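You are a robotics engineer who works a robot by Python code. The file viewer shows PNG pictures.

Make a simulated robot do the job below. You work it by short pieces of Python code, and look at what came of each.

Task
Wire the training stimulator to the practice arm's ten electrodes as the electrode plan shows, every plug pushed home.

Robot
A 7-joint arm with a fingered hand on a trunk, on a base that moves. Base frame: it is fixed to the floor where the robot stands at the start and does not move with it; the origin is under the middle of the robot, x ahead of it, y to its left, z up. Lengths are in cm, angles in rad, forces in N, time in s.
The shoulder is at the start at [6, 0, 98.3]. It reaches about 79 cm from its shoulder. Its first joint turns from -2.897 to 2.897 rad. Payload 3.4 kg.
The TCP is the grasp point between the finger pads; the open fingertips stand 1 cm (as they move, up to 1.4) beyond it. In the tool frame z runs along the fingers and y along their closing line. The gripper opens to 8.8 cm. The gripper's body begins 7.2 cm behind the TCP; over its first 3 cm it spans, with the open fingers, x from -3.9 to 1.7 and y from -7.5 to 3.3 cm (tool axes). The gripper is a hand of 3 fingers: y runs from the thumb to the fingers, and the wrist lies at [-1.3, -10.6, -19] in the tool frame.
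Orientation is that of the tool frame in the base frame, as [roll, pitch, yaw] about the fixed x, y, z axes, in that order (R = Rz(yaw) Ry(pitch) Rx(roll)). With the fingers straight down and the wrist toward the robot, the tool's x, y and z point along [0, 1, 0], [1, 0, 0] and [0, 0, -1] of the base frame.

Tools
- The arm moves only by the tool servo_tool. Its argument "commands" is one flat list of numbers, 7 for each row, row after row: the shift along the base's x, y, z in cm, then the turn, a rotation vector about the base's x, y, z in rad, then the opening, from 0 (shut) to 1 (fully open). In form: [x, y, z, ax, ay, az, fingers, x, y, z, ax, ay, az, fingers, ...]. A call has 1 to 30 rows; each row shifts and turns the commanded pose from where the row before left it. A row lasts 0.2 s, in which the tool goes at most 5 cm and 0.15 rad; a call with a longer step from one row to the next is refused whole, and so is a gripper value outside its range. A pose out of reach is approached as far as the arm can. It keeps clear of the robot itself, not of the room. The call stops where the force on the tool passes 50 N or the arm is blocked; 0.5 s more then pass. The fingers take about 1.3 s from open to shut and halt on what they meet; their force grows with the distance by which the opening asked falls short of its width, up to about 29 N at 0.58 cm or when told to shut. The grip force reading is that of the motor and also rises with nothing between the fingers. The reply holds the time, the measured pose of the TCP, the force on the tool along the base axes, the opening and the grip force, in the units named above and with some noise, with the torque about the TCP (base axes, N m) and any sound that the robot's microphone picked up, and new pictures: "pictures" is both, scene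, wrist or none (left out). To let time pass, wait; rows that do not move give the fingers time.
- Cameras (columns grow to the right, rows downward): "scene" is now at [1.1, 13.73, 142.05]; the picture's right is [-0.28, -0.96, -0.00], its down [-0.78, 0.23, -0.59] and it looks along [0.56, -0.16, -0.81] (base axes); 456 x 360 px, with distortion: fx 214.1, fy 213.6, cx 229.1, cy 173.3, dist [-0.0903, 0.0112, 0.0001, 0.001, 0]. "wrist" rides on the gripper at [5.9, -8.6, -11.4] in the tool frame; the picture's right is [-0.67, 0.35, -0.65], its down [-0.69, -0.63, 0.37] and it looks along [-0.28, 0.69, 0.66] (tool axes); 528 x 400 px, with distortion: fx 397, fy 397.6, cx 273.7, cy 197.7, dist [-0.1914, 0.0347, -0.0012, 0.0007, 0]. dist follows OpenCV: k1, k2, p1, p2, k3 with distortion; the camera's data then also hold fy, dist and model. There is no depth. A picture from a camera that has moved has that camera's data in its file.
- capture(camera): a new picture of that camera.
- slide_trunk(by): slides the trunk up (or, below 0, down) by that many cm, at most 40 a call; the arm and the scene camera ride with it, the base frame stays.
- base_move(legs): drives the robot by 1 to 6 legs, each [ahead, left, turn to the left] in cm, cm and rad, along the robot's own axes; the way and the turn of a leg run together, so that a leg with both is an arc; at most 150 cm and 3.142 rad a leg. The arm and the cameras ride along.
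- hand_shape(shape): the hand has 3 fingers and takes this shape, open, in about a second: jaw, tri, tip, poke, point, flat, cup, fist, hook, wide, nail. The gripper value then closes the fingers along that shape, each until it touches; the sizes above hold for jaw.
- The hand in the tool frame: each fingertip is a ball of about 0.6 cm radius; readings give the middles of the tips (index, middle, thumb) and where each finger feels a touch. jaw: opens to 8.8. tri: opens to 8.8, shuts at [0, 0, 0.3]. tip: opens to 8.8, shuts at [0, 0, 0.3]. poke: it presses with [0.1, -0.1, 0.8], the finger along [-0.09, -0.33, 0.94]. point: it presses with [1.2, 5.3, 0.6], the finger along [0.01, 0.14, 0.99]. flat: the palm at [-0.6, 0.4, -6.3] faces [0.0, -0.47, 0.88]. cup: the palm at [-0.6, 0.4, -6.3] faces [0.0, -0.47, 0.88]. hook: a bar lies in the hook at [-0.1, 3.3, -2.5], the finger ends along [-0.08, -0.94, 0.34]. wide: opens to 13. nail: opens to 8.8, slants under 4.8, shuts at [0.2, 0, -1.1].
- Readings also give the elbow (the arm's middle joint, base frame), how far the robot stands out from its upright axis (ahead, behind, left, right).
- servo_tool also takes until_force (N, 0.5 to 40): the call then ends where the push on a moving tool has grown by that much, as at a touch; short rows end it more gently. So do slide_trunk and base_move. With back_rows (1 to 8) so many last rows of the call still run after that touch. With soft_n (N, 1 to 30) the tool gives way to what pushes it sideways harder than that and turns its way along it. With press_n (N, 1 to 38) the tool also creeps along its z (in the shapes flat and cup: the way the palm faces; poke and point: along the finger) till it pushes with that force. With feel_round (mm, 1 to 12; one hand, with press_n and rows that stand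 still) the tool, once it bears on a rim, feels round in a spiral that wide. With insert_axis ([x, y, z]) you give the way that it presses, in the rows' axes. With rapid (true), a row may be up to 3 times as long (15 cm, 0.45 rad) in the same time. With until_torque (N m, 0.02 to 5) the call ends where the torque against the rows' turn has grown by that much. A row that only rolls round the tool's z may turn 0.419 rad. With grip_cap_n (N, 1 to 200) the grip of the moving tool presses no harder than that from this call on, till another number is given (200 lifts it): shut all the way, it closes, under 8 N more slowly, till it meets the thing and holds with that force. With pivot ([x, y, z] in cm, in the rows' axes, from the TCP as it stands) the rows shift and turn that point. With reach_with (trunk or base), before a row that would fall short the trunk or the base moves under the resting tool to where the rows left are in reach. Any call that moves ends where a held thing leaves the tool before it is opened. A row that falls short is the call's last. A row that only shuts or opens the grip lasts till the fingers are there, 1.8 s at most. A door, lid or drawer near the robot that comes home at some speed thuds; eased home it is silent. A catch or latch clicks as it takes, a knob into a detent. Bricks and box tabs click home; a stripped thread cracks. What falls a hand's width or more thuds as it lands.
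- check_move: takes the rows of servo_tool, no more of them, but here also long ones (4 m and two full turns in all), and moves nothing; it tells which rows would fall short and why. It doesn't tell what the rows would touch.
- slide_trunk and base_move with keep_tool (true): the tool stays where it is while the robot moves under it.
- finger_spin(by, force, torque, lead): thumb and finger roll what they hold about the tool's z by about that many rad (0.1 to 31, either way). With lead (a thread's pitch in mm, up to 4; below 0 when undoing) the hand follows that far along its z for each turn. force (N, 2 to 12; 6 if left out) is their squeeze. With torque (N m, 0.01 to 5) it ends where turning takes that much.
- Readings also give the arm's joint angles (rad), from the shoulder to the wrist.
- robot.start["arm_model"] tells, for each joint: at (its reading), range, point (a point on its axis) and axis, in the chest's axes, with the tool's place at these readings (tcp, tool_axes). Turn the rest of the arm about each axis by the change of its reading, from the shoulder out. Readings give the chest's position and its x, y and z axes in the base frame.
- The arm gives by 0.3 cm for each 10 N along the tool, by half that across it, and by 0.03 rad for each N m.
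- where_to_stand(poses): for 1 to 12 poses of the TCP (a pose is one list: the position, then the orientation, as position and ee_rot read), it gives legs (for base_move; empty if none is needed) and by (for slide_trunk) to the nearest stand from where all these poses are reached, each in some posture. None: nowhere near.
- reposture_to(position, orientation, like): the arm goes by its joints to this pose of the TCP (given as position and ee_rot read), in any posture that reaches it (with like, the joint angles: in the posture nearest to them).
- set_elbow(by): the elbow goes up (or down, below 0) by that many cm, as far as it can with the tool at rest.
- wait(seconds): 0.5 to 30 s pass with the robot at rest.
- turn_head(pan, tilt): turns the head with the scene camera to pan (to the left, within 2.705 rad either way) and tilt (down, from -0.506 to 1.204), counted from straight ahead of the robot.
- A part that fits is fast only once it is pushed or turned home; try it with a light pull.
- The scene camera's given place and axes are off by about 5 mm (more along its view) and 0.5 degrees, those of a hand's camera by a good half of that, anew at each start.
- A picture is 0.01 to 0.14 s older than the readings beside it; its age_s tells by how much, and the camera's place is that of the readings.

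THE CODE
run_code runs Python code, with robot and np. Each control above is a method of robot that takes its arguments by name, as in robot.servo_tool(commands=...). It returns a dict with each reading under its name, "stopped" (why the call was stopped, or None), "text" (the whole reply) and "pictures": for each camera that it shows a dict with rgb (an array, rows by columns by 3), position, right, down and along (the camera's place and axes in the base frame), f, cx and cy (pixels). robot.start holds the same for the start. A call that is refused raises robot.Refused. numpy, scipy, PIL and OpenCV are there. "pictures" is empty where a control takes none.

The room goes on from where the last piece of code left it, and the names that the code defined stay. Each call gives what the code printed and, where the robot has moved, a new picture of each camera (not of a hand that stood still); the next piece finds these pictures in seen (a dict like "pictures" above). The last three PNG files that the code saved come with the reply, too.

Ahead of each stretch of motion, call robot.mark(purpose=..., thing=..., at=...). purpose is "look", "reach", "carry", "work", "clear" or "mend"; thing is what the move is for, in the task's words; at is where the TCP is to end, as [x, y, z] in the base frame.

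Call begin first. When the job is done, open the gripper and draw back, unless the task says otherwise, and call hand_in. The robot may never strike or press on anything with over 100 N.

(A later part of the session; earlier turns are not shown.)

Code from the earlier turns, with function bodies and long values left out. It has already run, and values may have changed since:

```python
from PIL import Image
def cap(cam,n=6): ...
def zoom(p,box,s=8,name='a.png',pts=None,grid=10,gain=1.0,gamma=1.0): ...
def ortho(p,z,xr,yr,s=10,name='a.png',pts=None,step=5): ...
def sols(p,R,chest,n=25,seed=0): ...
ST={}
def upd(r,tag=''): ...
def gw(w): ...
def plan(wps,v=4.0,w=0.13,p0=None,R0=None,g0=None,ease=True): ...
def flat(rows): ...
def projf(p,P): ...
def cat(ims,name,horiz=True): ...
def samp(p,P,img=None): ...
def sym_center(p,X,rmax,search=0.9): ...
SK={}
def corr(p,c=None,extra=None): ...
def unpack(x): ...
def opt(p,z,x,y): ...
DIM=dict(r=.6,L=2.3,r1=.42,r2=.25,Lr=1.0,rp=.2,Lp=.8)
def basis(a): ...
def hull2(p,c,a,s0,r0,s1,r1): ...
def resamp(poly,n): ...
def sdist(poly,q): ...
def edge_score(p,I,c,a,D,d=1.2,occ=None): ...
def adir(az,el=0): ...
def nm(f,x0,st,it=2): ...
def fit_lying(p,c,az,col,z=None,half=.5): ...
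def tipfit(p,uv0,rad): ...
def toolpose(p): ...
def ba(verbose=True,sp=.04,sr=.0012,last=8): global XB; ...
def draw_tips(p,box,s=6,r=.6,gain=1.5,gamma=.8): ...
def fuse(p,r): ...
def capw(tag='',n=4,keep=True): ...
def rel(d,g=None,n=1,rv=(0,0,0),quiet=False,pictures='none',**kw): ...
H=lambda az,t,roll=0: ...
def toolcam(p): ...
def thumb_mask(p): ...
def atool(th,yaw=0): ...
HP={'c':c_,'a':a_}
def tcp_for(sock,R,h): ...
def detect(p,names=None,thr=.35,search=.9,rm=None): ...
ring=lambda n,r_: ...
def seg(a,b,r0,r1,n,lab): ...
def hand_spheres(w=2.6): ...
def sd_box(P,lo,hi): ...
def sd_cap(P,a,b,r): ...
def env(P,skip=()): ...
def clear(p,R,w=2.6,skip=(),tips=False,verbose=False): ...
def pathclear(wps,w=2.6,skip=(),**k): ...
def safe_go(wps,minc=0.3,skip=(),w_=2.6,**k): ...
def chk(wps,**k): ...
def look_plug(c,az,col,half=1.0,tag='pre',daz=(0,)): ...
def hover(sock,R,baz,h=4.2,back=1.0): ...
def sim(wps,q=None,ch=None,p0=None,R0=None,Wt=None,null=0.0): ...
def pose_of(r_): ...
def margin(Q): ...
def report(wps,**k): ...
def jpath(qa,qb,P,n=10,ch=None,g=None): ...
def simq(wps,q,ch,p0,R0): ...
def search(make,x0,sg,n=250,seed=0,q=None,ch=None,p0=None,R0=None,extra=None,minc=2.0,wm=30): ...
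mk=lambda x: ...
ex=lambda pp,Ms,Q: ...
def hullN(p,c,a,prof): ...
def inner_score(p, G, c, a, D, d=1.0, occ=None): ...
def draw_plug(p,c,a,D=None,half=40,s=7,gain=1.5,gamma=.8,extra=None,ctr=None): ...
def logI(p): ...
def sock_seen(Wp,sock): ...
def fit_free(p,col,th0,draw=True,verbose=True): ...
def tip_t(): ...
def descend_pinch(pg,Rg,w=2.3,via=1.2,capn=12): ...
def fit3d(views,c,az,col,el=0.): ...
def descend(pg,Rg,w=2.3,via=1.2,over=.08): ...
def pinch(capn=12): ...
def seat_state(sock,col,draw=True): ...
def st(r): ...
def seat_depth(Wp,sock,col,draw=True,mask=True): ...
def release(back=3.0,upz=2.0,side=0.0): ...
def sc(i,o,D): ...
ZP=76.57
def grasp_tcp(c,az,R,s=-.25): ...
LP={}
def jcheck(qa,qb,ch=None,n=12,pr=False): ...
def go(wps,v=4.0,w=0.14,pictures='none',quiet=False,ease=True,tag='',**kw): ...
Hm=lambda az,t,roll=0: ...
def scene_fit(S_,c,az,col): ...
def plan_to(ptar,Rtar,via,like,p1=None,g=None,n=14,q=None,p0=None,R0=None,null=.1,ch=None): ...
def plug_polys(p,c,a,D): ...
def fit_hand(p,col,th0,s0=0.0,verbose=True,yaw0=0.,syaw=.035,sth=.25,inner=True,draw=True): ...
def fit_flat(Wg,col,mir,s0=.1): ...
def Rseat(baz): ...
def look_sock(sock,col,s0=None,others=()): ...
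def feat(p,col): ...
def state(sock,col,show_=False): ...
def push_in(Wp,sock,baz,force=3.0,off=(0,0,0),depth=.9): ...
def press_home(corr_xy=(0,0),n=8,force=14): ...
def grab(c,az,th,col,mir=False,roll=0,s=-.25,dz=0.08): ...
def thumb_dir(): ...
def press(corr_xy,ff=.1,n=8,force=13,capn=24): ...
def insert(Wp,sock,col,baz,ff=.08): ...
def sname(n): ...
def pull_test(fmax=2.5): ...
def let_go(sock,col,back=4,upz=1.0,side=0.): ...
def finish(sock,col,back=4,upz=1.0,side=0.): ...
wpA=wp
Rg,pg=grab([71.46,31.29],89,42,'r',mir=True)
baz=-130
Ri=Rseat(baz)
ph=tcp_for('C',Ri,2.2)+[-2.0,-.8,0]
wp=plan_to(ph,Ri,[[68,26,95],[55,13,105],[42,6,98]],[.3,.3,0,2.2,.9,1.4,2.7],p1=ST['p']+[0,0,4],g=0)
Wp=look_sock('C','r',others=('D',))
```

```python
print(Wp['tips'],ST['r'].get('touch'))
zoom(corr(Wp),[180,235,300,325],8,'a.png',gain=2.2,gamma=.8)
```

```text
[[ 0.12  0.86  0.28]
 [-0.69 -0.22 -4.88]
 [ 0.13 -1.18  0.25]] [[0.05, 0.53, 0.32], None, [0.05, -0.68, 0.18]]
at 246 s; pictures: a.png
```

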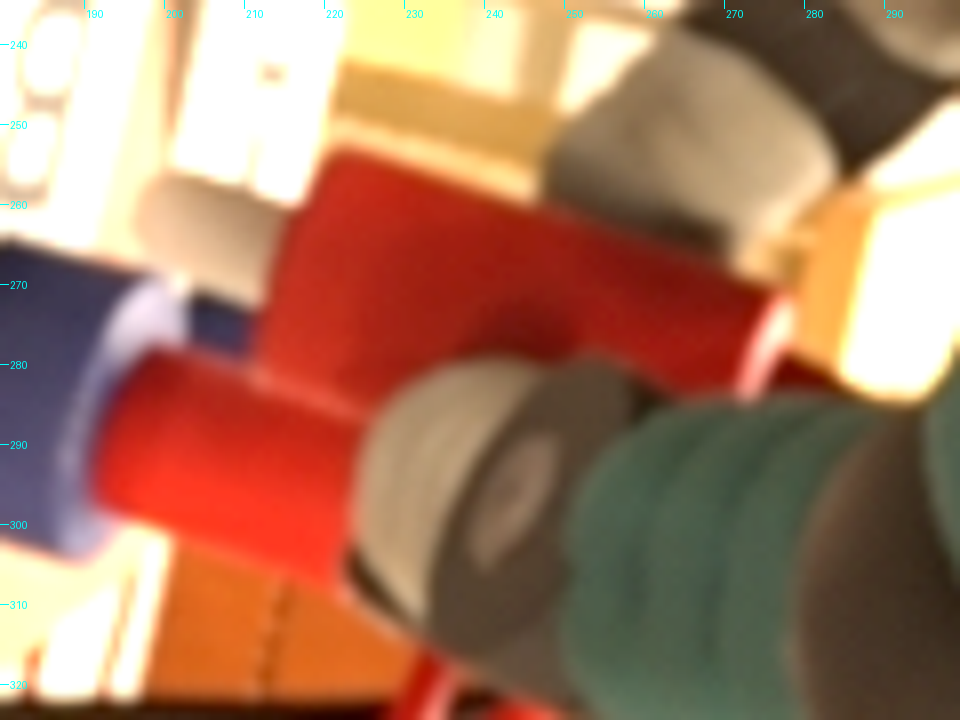

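```python
ok,s=insert(Wp,'C','r',baz,ff=.15); print(ok)
```

```text
touch: stopped in row 12: 
  pin [ 0.16  0.01 -0.17] rear [-0.08 -0.19] s 0.21 th 141 yaw -5 dTCP [ 0.01 -0.06 -0.22] F [-0.7, -0.1, 1.2] gf 8.5 thumb x 0.13 
press: stopped in row 9:  
  pin [ 0.09  0.13 -0.43] rear [-0.28 -0.23] s 0.13 th 138 yaw -5 dTCP [-0.11 -0.14 -0.73] F [-0.6, 0.6, 4.7] gf 24.1 thumb x -0.08 
False
at 251 s; pictures: scene, wrist, a.png
```

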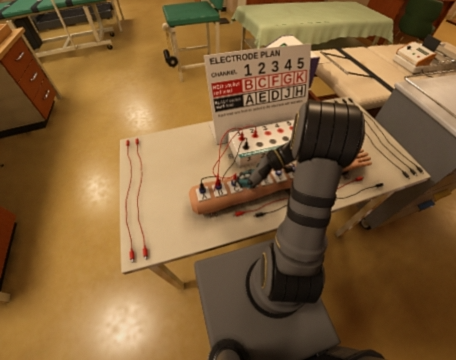

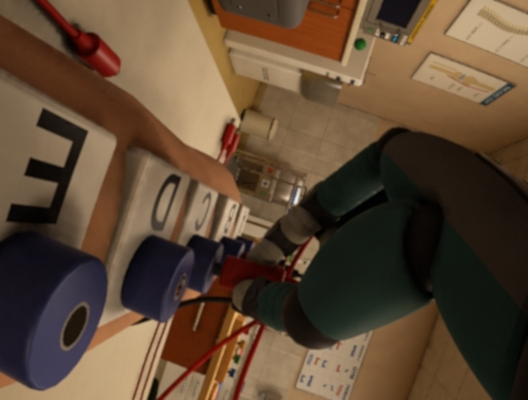

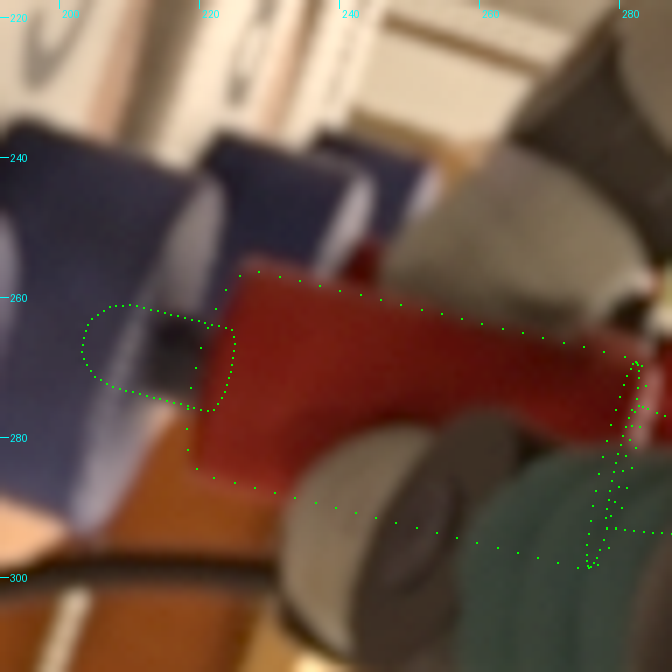

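```python
W=s['W']; q=corr(W)
im=draw_plug(q,SK['C']+[0,0,DIM['L']/2+.43],np.array([0,0,-1.]),half=48,s=7,gain=2.0,gamma=.7); im.save('a.png')
print(DIM, ST['r']['wrist_force'], ST['r'].get('touch'), W['tips'])
```

```text
{'r': 0.605, 'L': 2.39, 'r1': 0.355, 'r2': 0.22, 'Lr': 0.98, 'rp': 0.245, 'Lp': 0.84, 'fil': 0.05} [-0.6, 0.6, 4.7] [[0.08, 0.56, 0.33], None, [-0.09, -0.59, 0.17]] [[ 0.12  0.86  0.28]
 [-0.65 -0.12 -4.99]
 [-0.08 -0.99  0.14]]
at 251 s; pictures: a.png
```

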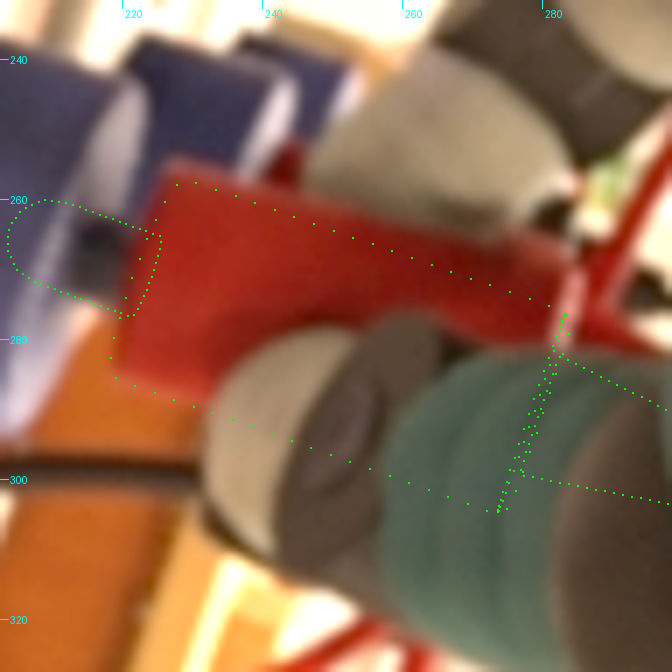

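```python
rows=[[.2,.06,-.05,0,0,0,0],[.04,0,-.15,0,0,0,0]]+[[0,0,-.15,0,0,0,0]]*4
r=upd(robot.servo_tool(commands=flat(rows),pictures='none',until_force=9)); print(r['stopped'],r.get('heard'))
s=state('C','r'); s['im'].save('a.png')
```

```text
stopped in row 6: the force on the tool changed by as much as was asked; the commanded pose now lies on the row's line, as far along as the tool got snap
  pin [-0.05 -0.18 -0.93] rear [0.07 0.04] s 0.10 th 151 yaw -6 dTCP [ 0.1  -0.07 -1.13] F [-0.9, -1.0, 5.6] gf 23.9 thumb x 0.05 snap
at 253 s; pictures: scene, wrist, a.png
```

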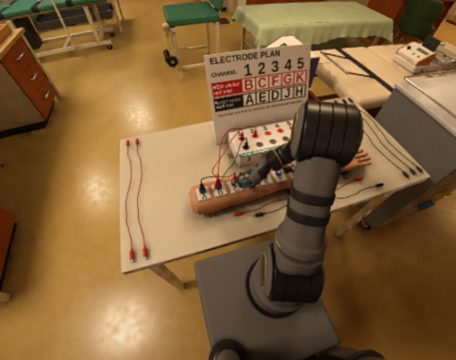

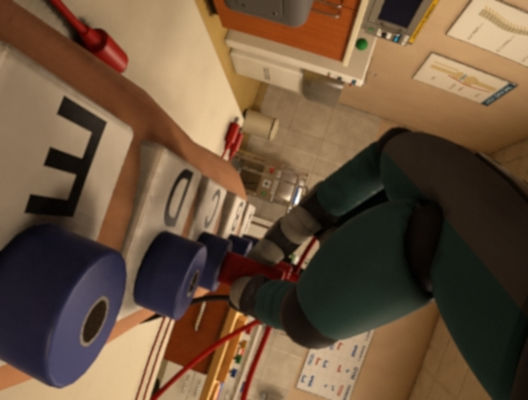

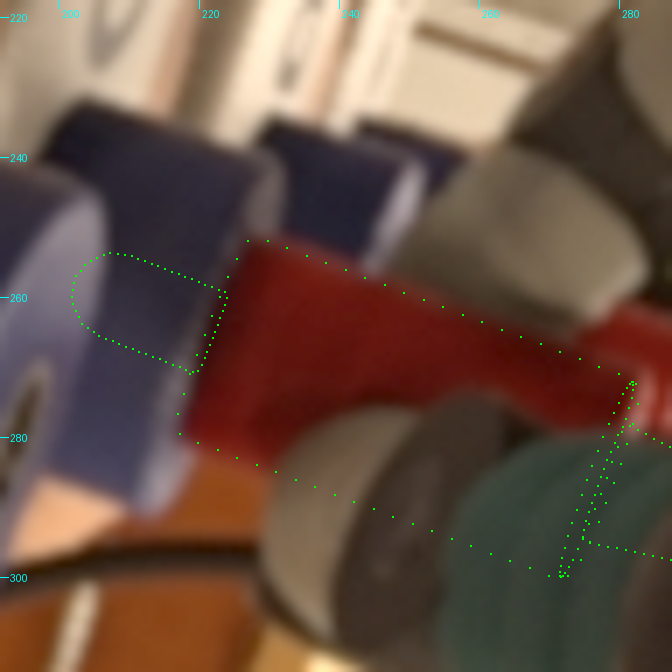

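```python
W=finish('C','r',back=4,upz=1.5)
S13=cap('scene',8); ortho(corr(S13),ZP,(25,90),(-55,25),11,'b.png',step=5)
print(ST['p'],ST['q'],ST['ch'])
```

```text
d [ 0.04 -0.1  -1.2 ] F [-1.6, -2.0, 9.1] T [0.01, -0.02, 0.01] w 0.75 gf 24.4 [0.12, 0.86, 0.28] [0.05, -0.98, 0.1] None
pull [-2.5] dTCP [ 0.21  0.04 -0.93] 
C gap 0.04 score 29.8
released [43.44, 6.42, 90.63] [0.5, -1.1, 0.3] None None
C gap 0.88 score 15.6
[43.47   6.357 90.618] [ 0.405  0.339 -0.243  2.084  0.838  1.714  2.51 ] [ 8.22  7.9  98.59  0.  ]
at 257 s; pictures: scene, wrist, a.png, b.png
```

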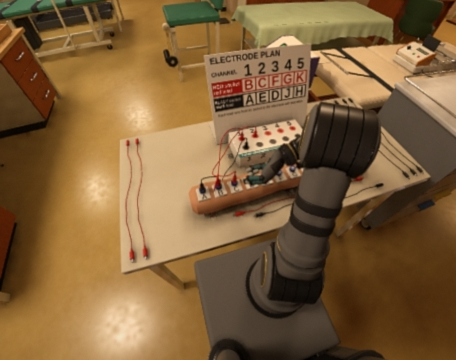

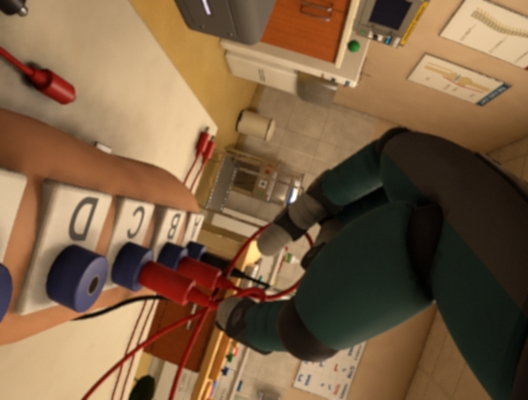

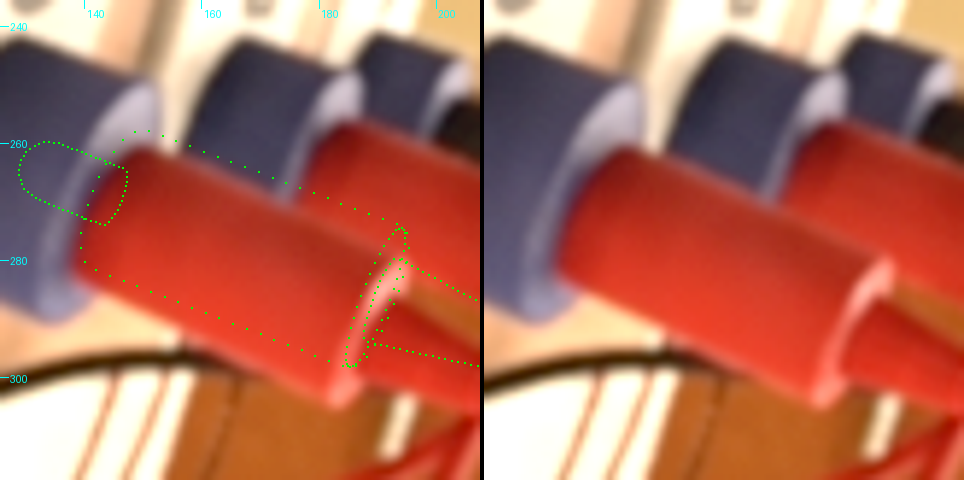

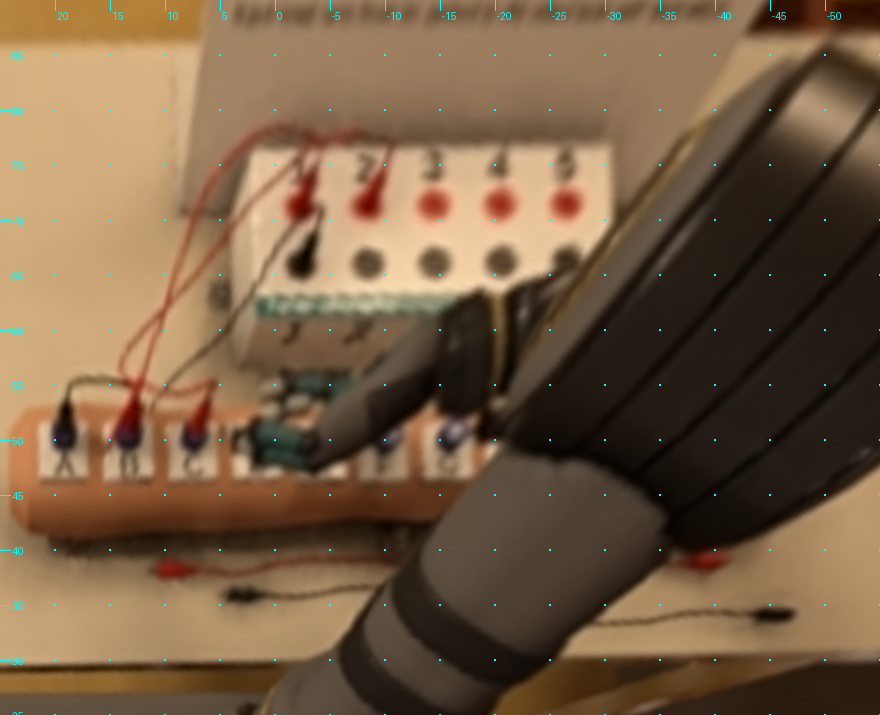

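```python
c,az,f=scene_fit(S13,[34.3,-45.2],-90,'k'); print(c,np.degrees(az),f)
c2,az2,f=scene_fit(S13,[36.0,3.2],90,'k'); print(c2,np.degrees(az2),f)
az=np.degrees(az); Rg=H(az,32); pg=grasp_tcp(c,az,Rg); cK=c
print([s.round(2) for s in sols(pg,Rg,ST['ch'],15)])
for like in ([.85,.7,.1,1.6,.6,.45,-1.2],[1.3,.9,.1,1.6,.6,.45,-1.2]):
    wp=plan_to(pg+[0,0,5],Rg,[[40,-8,96],[36,-34,92]],like,g=gw(2.3))
    Q=report(wp); print(pathclear(wp)); chk(wp)
ortho(corr(S13),ZP,(25,50),(-60,-30),24,'a.png',step=5)
```

```text
[ 34.066 -45.401  76.57 ] -94.25656083850397 -12.947698719679645
[35.924  3.092 76.57 ] 89.85382031325899 -13.850467375951808
[array([ 0.63,  1.13, -1.  ,  1.62,  2.06,  1.03, -2.62]), array([ 2.07,  1.14,  1.02,  1.62,  2.11, -0.23,  2.26]), array([-1.06, -1.15, -2.11,  1.62, -1.07,  0.24, -0.85]), array([ 1.94,  1.  ,  0.81,  1.61, -0.12,  0.13, -1.63])]
end [ 1.41  0.67  0.09  1.63  1.26  0.45 -2.55] err 0.000 margin [1.45 1.39 2.18 0.47 1.61 0.3  0.45] dq 0.16 elbow [ 18. -11. 117.] minel 117
[(3.1, 1, 'plugs', 'idx'), (4.5, 2, 'plugs', 'idx'), (5.0, 37, 'phand', 'idx')]
37 every row is in reach
end [ 1.45  0.67  0.14  1.63  1.22  0.43 -2.53] err 0.000 margin [1.41 1.39 2.19 0.48 1.64 0.29 0.47] dq 0.16 elbow [ 17. -11. 117.] minel 117
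[(3.2, 1, 'plugs', 'idx'), (4.6, 2, 'plugs', 'idx'), (5.0, 36, 'phand', 'idx')]
36 every row is in reach
at 257 s; pictures: scene, wrist, a.png
```

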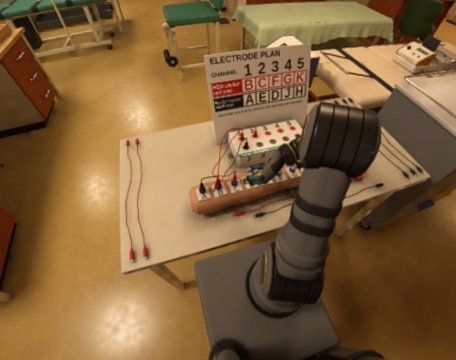

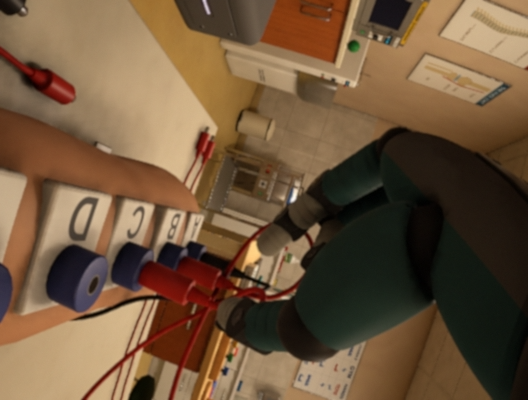

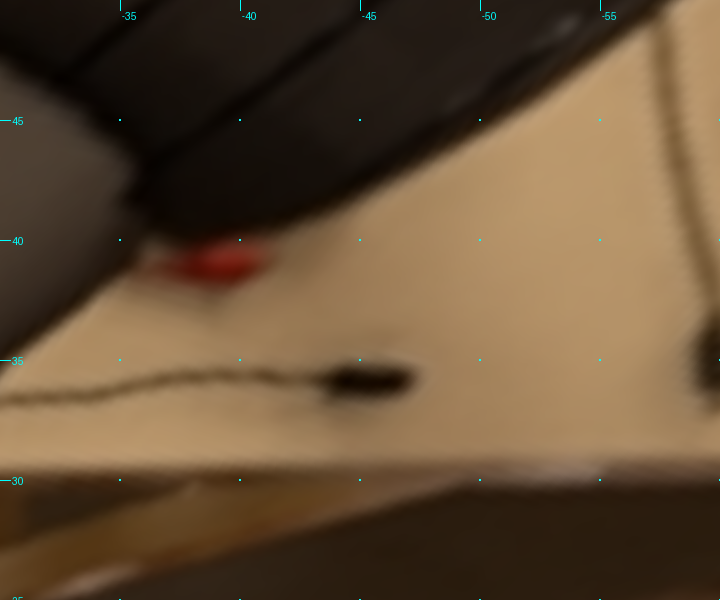

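```python
az=-92; Rg=H(az,32); pg=grasp_tcp(cK,az,Rg)
wp=plan_to(pg+[0,0,5],Rg,[[39,-6,97],[36,-32,94]],[1.3,.9,.1,1.6,.6,.45,-1.2],p1=ST['p']+[-1.5,-2,2],g=gw(2.3))
report(wp)
robot.mark(purpose='reach',thing='plug of a black lead for channel 2',at=list(pg))
r=safe_go(wp)
c,az,Wp=look_plug(cK,-92,'k',daz=(-8,0,8))
```

```text
end [ 1.47  0.68  0.15  1.61  1.18  0.46 -2.53] err 0.000 margin [1.39 1.37 2.17 0.48 1.68 0.21 0.47] dq 0.16 elbow [ 17. -11. 117.] minel 117
37 every row is in reach
clearance [(4.5, 1, 'plugs', 'idx'), (5.1, 37, 'phand', 'idx'), (5.5, 36, 'phand', 'idx')]
t 263.7 rows 30 stop None p [34.0, -44.94, 81.88] err [-0.13  0.08 -0.13] [ 0.001 -0.001  0.002] F [0.5, 1.0, -0.3] w 2.22 gf 0.1 q [ 1.48  0.69  0.15  1.61  1.18  0.46 -2.53] 
plug [ 34.297 -45.497  76.57 ] az -92.1 score 67.7
at 264 s; pictures: scene, wrist, a.png
```

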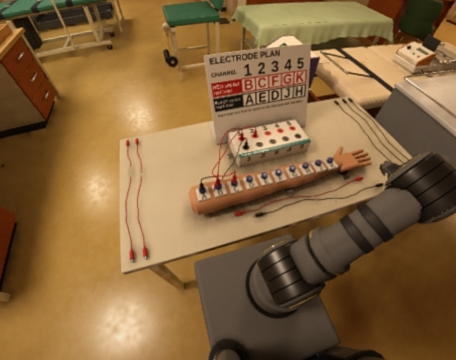

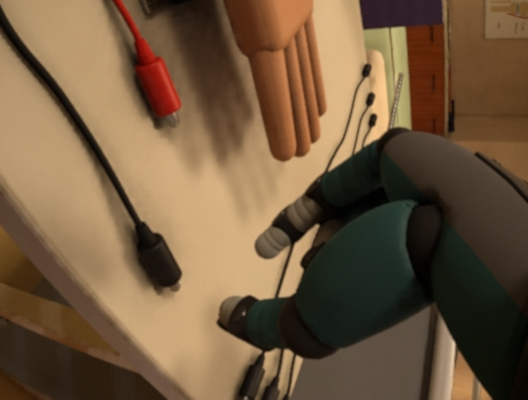

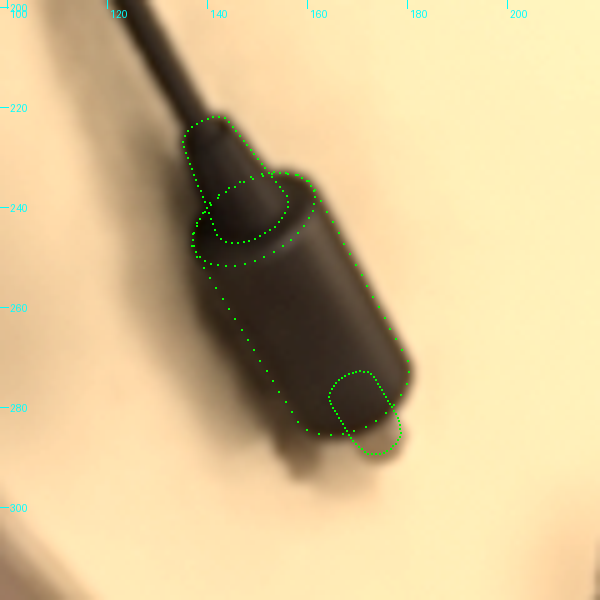

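```python
q=corr(Wp)
cc,aa,fv=fit_lying(q,np.r_[39.3,-39.2,ZP],np.radians(-90),'r',half=1.0); print('R5r',cc,np.degrees(aa),fv); LP['R5r']=(cc,np.degrees(aa))
S14=cap('scene',8)
print(clear(grasp_tcp(c,az,H(az,32)),H(az,32),2.3,verbose=True))
Rg,pg=grab(c,az,32,'k')
```

```text
R5r [ 39.061 -39.109  76.57 ] -89.02777705842824 -140.931734715326
[(1.6, 'table', 'idx'), (4.2, 'phand', 'idx'), (10.4, 'parm', 'idx')]
down err [-0.071 -0.014 -0.056] F [-1.0, -0.6, -0.3] None False
pinch w 0.84 gf 11.5 F [0.2, -0.6, 2.0] [[0.39, 0.87, 0.26], [-0.7, -0.37, -4.68], [0.03, -1.19, 0.2]] [[0.34, 0.58, 0.47], None, [0.13, -0.74, 0.18]]
in hand: s 0.24 n 0.13 y -0.01 th 31.7 yaw 4.7 score 43.0 c [ 0.071 -0.147  0.465] tip [-1.655  0.02   1.531]
at 269 s; pictures: scene, wrist, b.png
```

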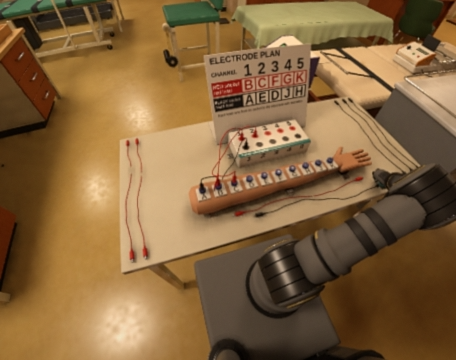

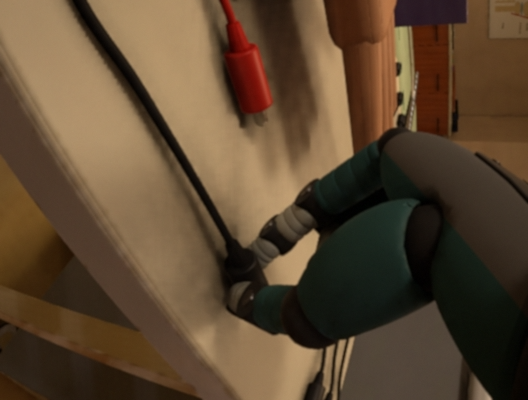

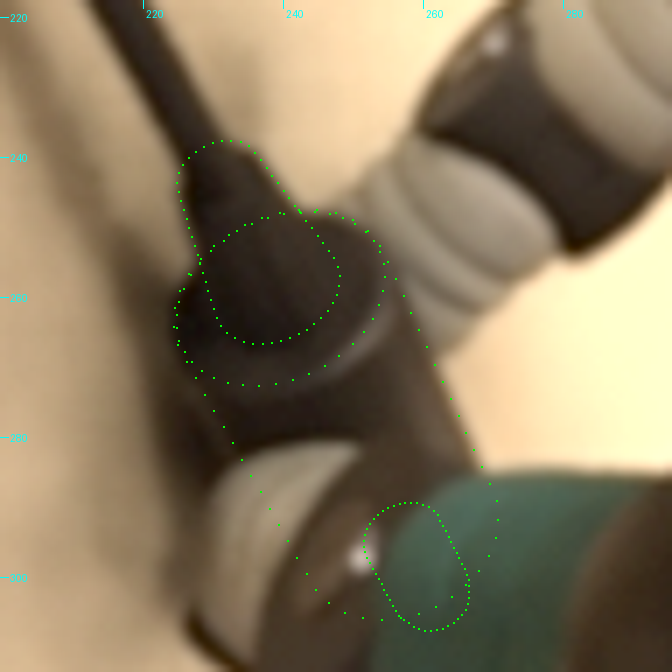

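```python
baz=-90; Ri=Rseat(baz); ph=hover('b2',Ri,baz,4.2,.7)
wp=plan_to(ph,Ri,[[37,-36,91],[47,-20,99],[57,-10,95]],[.6,.9,-.1,1.3,1.4,1.2,-1.0],p1=ST['p']+[0,.5,4],g=0)
report(wp)
robot.mark(purpose='carry',thing='black lead to the black socket of channel 2',at=list(ph))
r=safe_go(wp,w_=.8)
Wp=look_sock('b2','k',others=('b3','r3'))
```

```text
end [ 0.92  0.85  0.32  1.37  0.94  1.19 -0.78] err 0.000 margin [1.35 1.21 2.24 0.79 1.62 0.82 0.35] dq 0.10 elbow [ 28.  -9. 114.] minel 114
17 every row is in reach
clearance [(2.9, 17, 'plugs', 'idx'), (4.1, 1, 'table', 'idx'), (4.6, 16, 'plugs', 'idx')]
t 272.6 rows 17 stop None p [61.02, -6.86, 88.68] err [-0.06 -0.   -0.23] [ 0.001  0.004 -0.004] F [0.2, -0.9, -0.1] w 0.77 gf 11.9 q [ 0.9   0.85  0.3   1.37  0.96  1.19 -0.79] 
in hand: s 0.68 n 0.13 y -0.00 th 39.8 yaw 3.3 score 27.4 c [-0.087 -0.061  0.753] tip [-1.648  0.054  2.053]
b2 [-0.051  0.086  0.   ]
b3 [-0.066  0.07   0.   ]
axis [-0.028  0.14  -0.99 ]
at 273 s; pictures: scene, wrist, a.png
```

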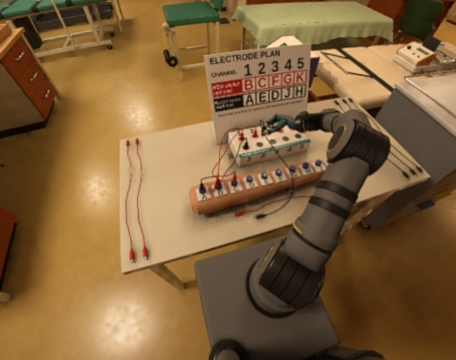

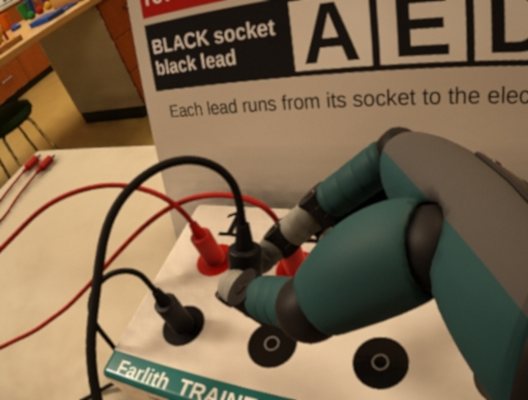

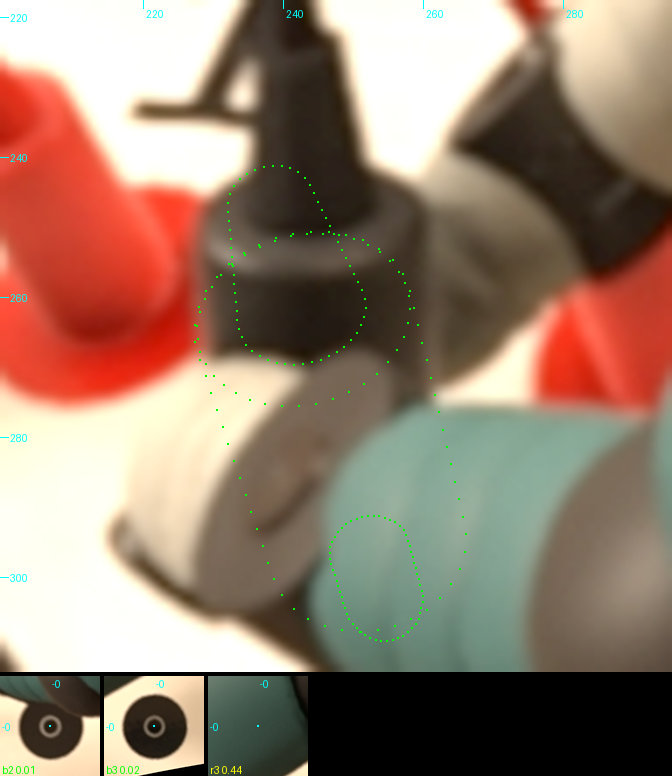

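```python
print(Wp['tips'],ST['r'].get('touch'),ST['r']['wrist_force'])
def fit_wide(p,col,mir=False,n=40,seed=0,sy=.06):
    q=toolcam(p); I=feat(p,col); occ=thumb_mask(p); mid=(p['tips'][0]+p['tips'][2])/2; G=logI(p); sg=-1 if mir else 1
    def dec(x):
        a=atool(x[3],x[4]); n=sg*np.array([np.sin(x[3]),0,np.cos(x[3])]); return mid+a*x[0]+n*x[1]+np.array([0,x[2],0]),a
    def f(x):
        c,a=dec(x); return -edge_score(q,I,c,a,DIM,occ=occ)-(inner_score(q,G,c,a,DIM) if not mir else 0)+.5*((x[2]/sy)**2+(x[4]/.4)**2)+.5*((x[1]-.12)/.3)**2
    rs=np.random.RandomState(seed); X=np.c_[rs.uniform(-.7,.9,1500),rs.uniform(-.3,.5,1500),np.zeros(1500),np.radians(rs.uniform(0,65,1500)+(110 if mir else 0)),rs.uniform(-.45,.45,1500)]
    v=np.array([f(x) for x in X]); out=[]
    for i in np.argsort(v)[:10]:
        x,fv=nm(f,X[i],[.06,.06,.03,.06,.06]); out.append((fv,x))
    out.sort(key=lambda t:t[0])
    for fv,x in out[:5]: print('s %.2f n %.2f y %.2f th %.1f yaw %.1f score %.1f'%(x[0],x[1],x[2],np.degrees(x[3]),np.degrees(x[4]),-fv))
    c,a=dec(out[0][1]); return c,a,draw_plug(q,c,a,half=48,s=7,ctr=np.array([248 if sg>0 else 240,260]),gain=1.7 if col=='k' else 1.2,gamma=.7)
c_,a_,im=fit_wide(Wp,'k'); im.save('a.png'); print(c_,a_,Wp['R']@a_)
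S15=cap('scene',8); ortho(corr(S15),ZP,(25,90),(-55,25),11,'b.png',step=5)
```

```text
[[ 0.17  0.79  0.25]
 [-0.7  -0.22 -5.01]
 [ 0.54 -0.99  0.19]] [[0.21, 0.58, 0.32], None, [0.42, -0.69, 0.14]] [0.2, -0.9, -0.1]
s 0.17 n 0.10 y -0.01 th 37.3 yaw -17.4 score 90.6
s 0.16 n 0.10 y -0.01 th 37.3 yaw -17.4 score 90.6
s 0.16 n 0.10 y -0.01 th 37.3 yaw -17.4 score 90.6
s 0.16 n 0.10 y -0.01 th 37.3 yaw -17.4 score 90.6
s 0.17 n 0.10 y -0.01 th 37.4 yaw -17.4 score 90.6
[ 0.293 -0.156  0.398] [-0.759 -0.299  0.579] [-0.379  0.095 -0.92 ]
at 273 s; pictures: a.png, b.png
```

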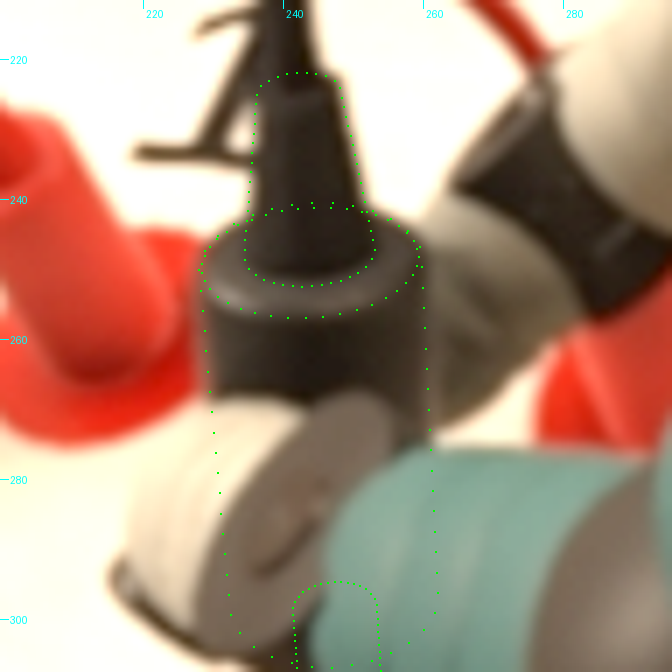

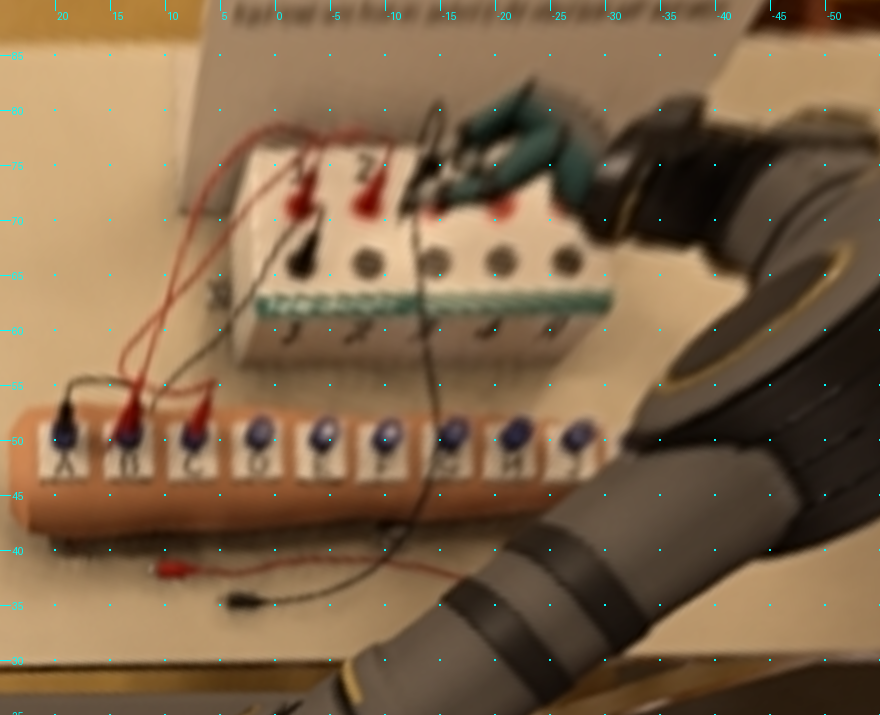

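```python
def Rseat_a(a,baz):
    a0=HP['a']; HP['a']=a; R=Rseat(baz); HP['a']=a0; return R
HP.update(c=c_,a=a_,s_=.17)
R1=Rseat_a(atool(np.radians(36),np.radians(-11)),-90); s_=sock_seen(Wp,'b2'); p_=s_-R1@tip_t(); HP['face']=p_.copy(); HP['s']=s_
print(R1@a_,p_,clear(p_-[0,0,.9],R1,.8,verbose=True))
robot.mark(purpose='work',thing='black lead plug into '+sname('b2'),at=list(p_-[0,0,.85]))
rows,_,_=plan([(p_+[0,0,1.3],R1,0),(p_+[0,0,.45],R1,0)],v=1.5,w=.08,ease=False)
rows=np.r_[rows,[[0,0,-.15,0,0,0,0]]*7]
r=upd(robot.servo_tool(commands=flat(rows),pictures='none',until_force=3),'b2 push'); print(r['stopped'],r.get('heard'))
def statew(sock,col,mir=False):
    Wp=capw(sock+'seat',4,keep=False); c_,a_,im=fit_wide(Wp,col,mir); im.save('a.png')
    mid=(Wp['tips'][0]+Wp['tips'][2])/2; HP['s_']=float((c_-mid)@a_); HP.update(c=c_,a=a_)
    cw=Wp['tcp']+Wp['R']@c_-HP['s']; aw=Wp['R']@a_; pin=cw+aw*(DIM['L']/2+DIM['Lp']); rear=cw-aw*DIM['L']/2; r=ST['r']
    print('  pin',pin.round(2),'rear',rear[:2].round(2),'dTCP',(Wp['tcp']-HP['face']).round(2),'F',r['wrist_force'],'gf',r['grasp_force'],r['fingertips'],r.get('touch'))
    return dict(pin=pin,rear=rear,c=cw,im=im,W=Wp)
s=statew('b2','k')
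```

```text
[-0.112  0.022 -0.994] [61.275 -6.22  84.558] [(0.3, 'box', 'thb'), (1.8, 'plugs', 'idx'), (2.4, 'pads', 'wrist')]
stopped in row 11: the force on the tool changed by as much as was asked; the commanded pose now lies on the row's line, as far along as the tool got None
s 0.13 n 0.12 y 0.00 th 35.0 yaw -3.3 score 100.1
s 0.13 n 0.12 y 0.00 th 35.0 yaw -3.3 score 100.1
s 0.13 n 0.12 y 0.00 th 35.0 yaw -3.3 score 100.1
s 0.13 n 0.12 y 0.00 th 35.0 yaw -3.3 score 100.1
s 0.13 n 0.12 y 0.00 th 35.0 yaw -3.3 score 100.1
  pin [ 0.49 -0.35  0.11] rear [ 0.06 -0.28] dTCP [ 0.01 -0.15  0.24] F [0.4, 0.7, 3.2] gf 12.4 [[0.17, 0.79, 0.25], [-0.7, -0.22, -5.01], [0.16, -1.18, 0.18]] [[0.13, 0.53, 0.31], None, [0.2, -0.71, 0.24]]
at 276 s; pictures: scene, wrist, a.png
```

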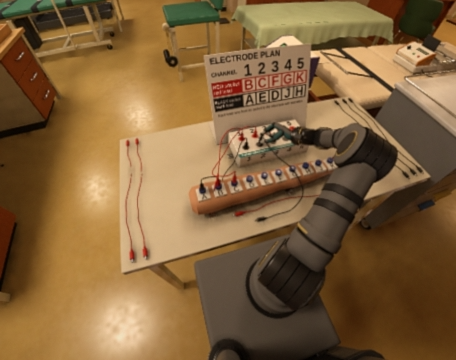

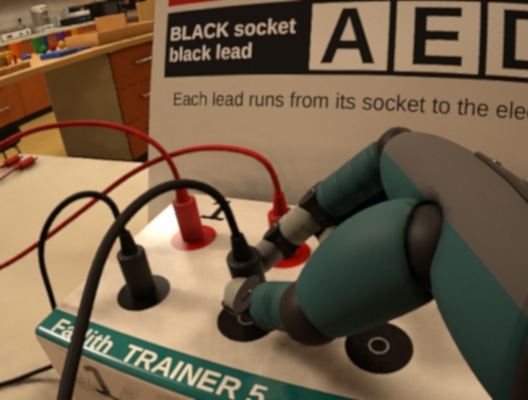

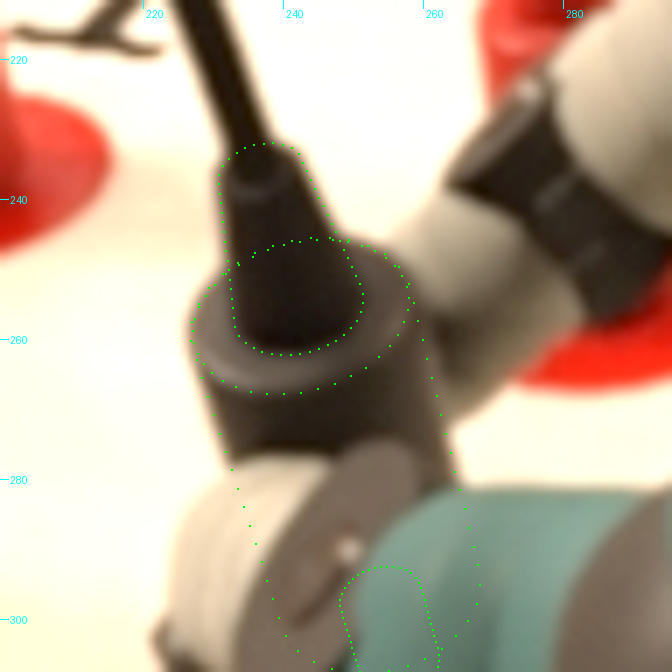

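```python
R2=Rseat(-90); p2=HP['s']+[0,0,.5]-R2@tip_t()
robot.mark(purpose='mend',thing='black lead plug into '+sname('b2'),at=list(p2))
r=go([(ST['p']+[-.1,.05,.45],None,0),(p2,R2,0)],v=1.0,w=.08,ease=False)
s=statew('b2','k')
```

```text
t 277.4 rows 3 stop None p [61.21, -6.09, 85.18] err [ 0.12 -0.02  0.01] [0.001 0.003 0.001] F [-0.4, 0.8, -0.4] w 0.61 gf 12.1 q [ 0.95  0.89  0.35  1.47  1.04  1.09 -1.06] 
s 0.10 n 0.32 y -0.02 th 69.3 yaw -20.3 score 40.1
s 0.86 n 0.35 y 0.05 th 64.7 yaw 27.0 score 39.9
s 0.63 n 0.19 y 0.01 th 28.8 yaw 20.9 score 33.7
s -0.16 n 0.19 y -0.02 th 17.0 yaw -2.5 score 33.4
s -0.71 n 0.09 y -0.06 th 23.9 yaw 10.0 score 33.1
  pin [-0.53  1.39  1.19] rear [ 0.45 -0.32] dTCP [-0.06  0.15  0.6 ] F [-0.4, 0.8, -0.4] gf 12.1 [[0.81, 0.63, 0.35], [-0.7, -0.22, -5.01], [-0.27, -0.96, 0.21]] [[0.6, 0.33, 0.34], None, [0.0, -0.76, 0.14]]
at 278 s; pictures: scene, wrist, a.png
```

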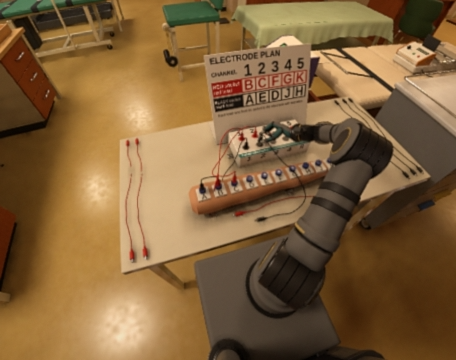

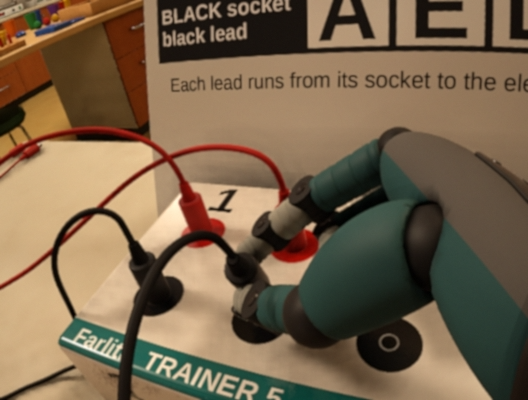

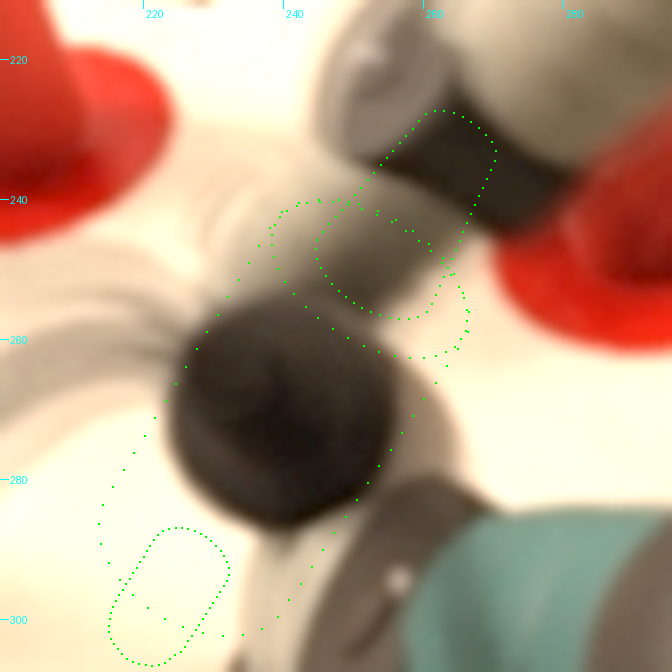

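```python
ims=[]
for i in range(6):
    r=robot.capture(camera='wrist'); p=r['pictures']['wrist']
    print(r.get('t'),r.get('fingertips'),r.get('grasp_force'),r.get('grip_width'))
    ims.append(Image.fromarray(p['rgb'][190:340,180:330]).resize((450,450),Image.BICUBIC))
im=Image.new('RGB',(1350,900))
for i,m in enumerate(ims): im.paste(m,(450*(i%3),450*(i//3)))
im.save('a.png'); print(r['text'])
```

```text
None None None None
None None None None
None None None None
None None None None
None None None None
None None None None
taken
at 278 s; pictures: a.png
```

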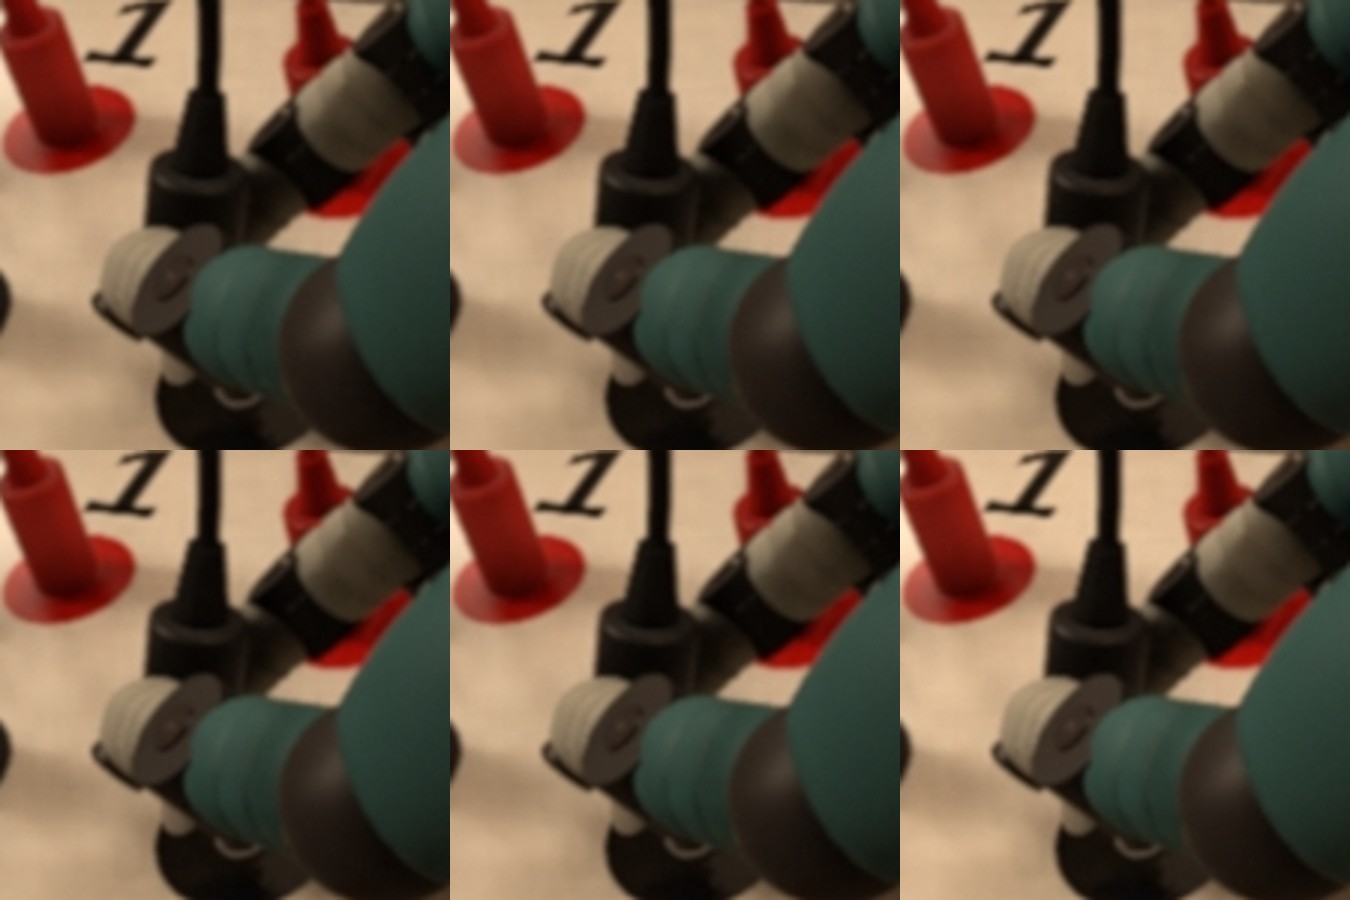

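```python
r=upd(robot.servo_tool(commands=flat([[0,0,0,0,0,0,0]]*2),pictures='none',grip_cap_n=8)); print(r['t'],r['grasp_force'],r['fingertips'],r.get('touch'))
for i in range(2):
    r=upd(robot.wait(seconds=.5)); print(r['t'],r['grasp_force'],r['fingertips'],r.get('touch'))
s=statew('b2','k')
```

```text
279.2 8.3 [[0.16, 0.83, 0.29], [-0.7, -0.22, -5.01], [0.39, -1.23, 0.27]] [[0.11, 0.52, 0.29], None, [0.19, -0.7, 0.26]]
279.8 8.3 [[0.16, 0.83, 0.29], [-0.7, -0.22, -5.01], [0.39, -1.23, 0.27]] [[-0.02, 0.51, 0.33], None, [0.16, -0.69, 0.3]]
280.3 8.2 [[0.16, 0.83, 0.29], [-0.7, -0.22, -5.01], [0.18, -1.27, 0.18]] [[0.02, 0.5, 0.3], None, [0.14, -0.83, 0.22]]
s 0.13 n 0.05 y -0.00 th 38.6 yaw -5.1 score 101.5
s 0.13 n 0.05 y -0.00 th 38.6 yaw -5.1 score 101.5
s 0.13 n 0.05 y -0.00 th 38.6 yaw -5.1 score 101.5
s 0.13 n 0.05 y 0.00 th 38.6 yaw -5.1 score 101.5
s 0.13 n 0.05 y 0.00 th 38.6 yaw -5.1 score 101.5
  pin [0.03 0.09 0.51] rear [ 0.13 -0.12] dTCP [-0.06  0.15  0.63] F [-0.3, -0.3, -0.2] gf 8.2 [[0.16, 0.83, 0.29], [-0.7, -0.22, -5.01], [0.18, -1.27, 0.18]] [[0.02, 0.5, 0.3], None, [0.14, -0.83, 0.22]]
at 280 s; pictures: scene, wrist, a.png
```

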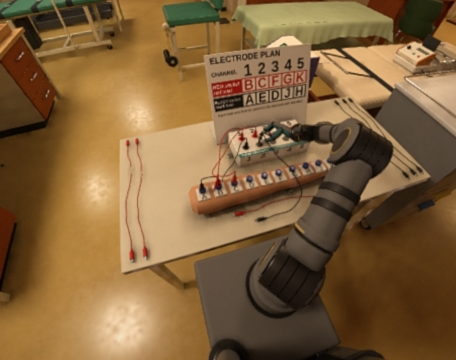

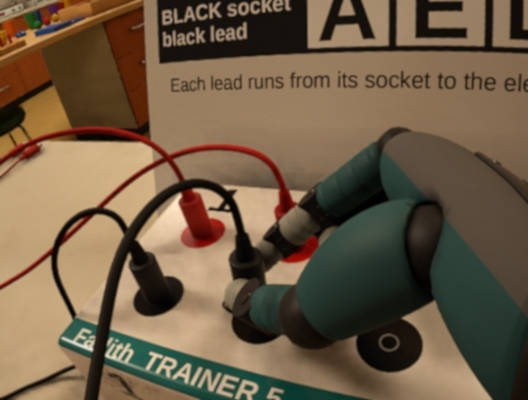

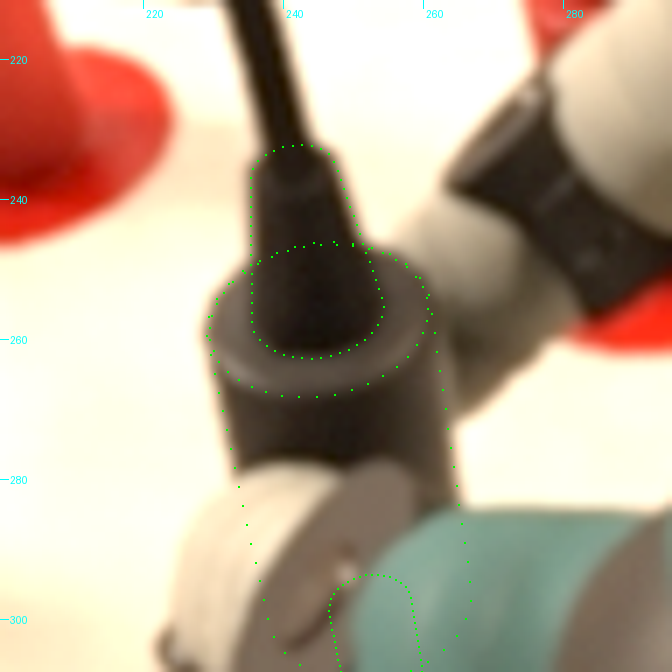

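```python
robot.mark(purpose='work',thing='black lead plug into '+sname('b2'),at=list(ST['p']-[0,0,1.35]))
HP['face']=ST['p']-[.03,.09,.51]
rows=[[-.03,-.08,-.15,0,0,0,0]]+[[0,0,-.15,0,0,0,0]]*7
r=upd(robot.servo_tool(commands=flat(rows),pictures='none',until_force=3),'b2 push'); print(r['stopped'],r.get('heard'))
s=statew('b2','k')
```

```text
stopped in row 6: the force on the tool changed by as much as was asked; the commanded pose now lies on the row's line, as far along as the tool got None
s 0.16 n 0.07 y -0.00 th 37.5 yaw -3.6 score 101.4
s 0.16 n 0.07 y -0.00 th 37.5 yaw -3.6 score 101.4
s 0.16 n 0.07 y -0.00 th 37.5 yaw -3.6 score 101.4
s 0.16 n 0.07 y -0.00 th 37.5 yaw -3.6 score 101.4
s 0.16 n 0.07 y -0.01 th 37.5 yaw -3.6 score 101.4
  pin [ 0.03 -0.08 -0.16] rear [ 0.05 -0.22] dTCP [-0.05 -0.04 -0.1 ] F [-0.1, 0.0, 1.2] gf 7.4 [[0.16, 0.83, 0.29], [-0.7, -0.22, -5.01], [0.13, -1.22, 0.19]] [[0.13, 0.48, 0.32], None, [0.16, -0.75, 0.16]]
at 282 s; pictures: scene, wrist, a.png
```

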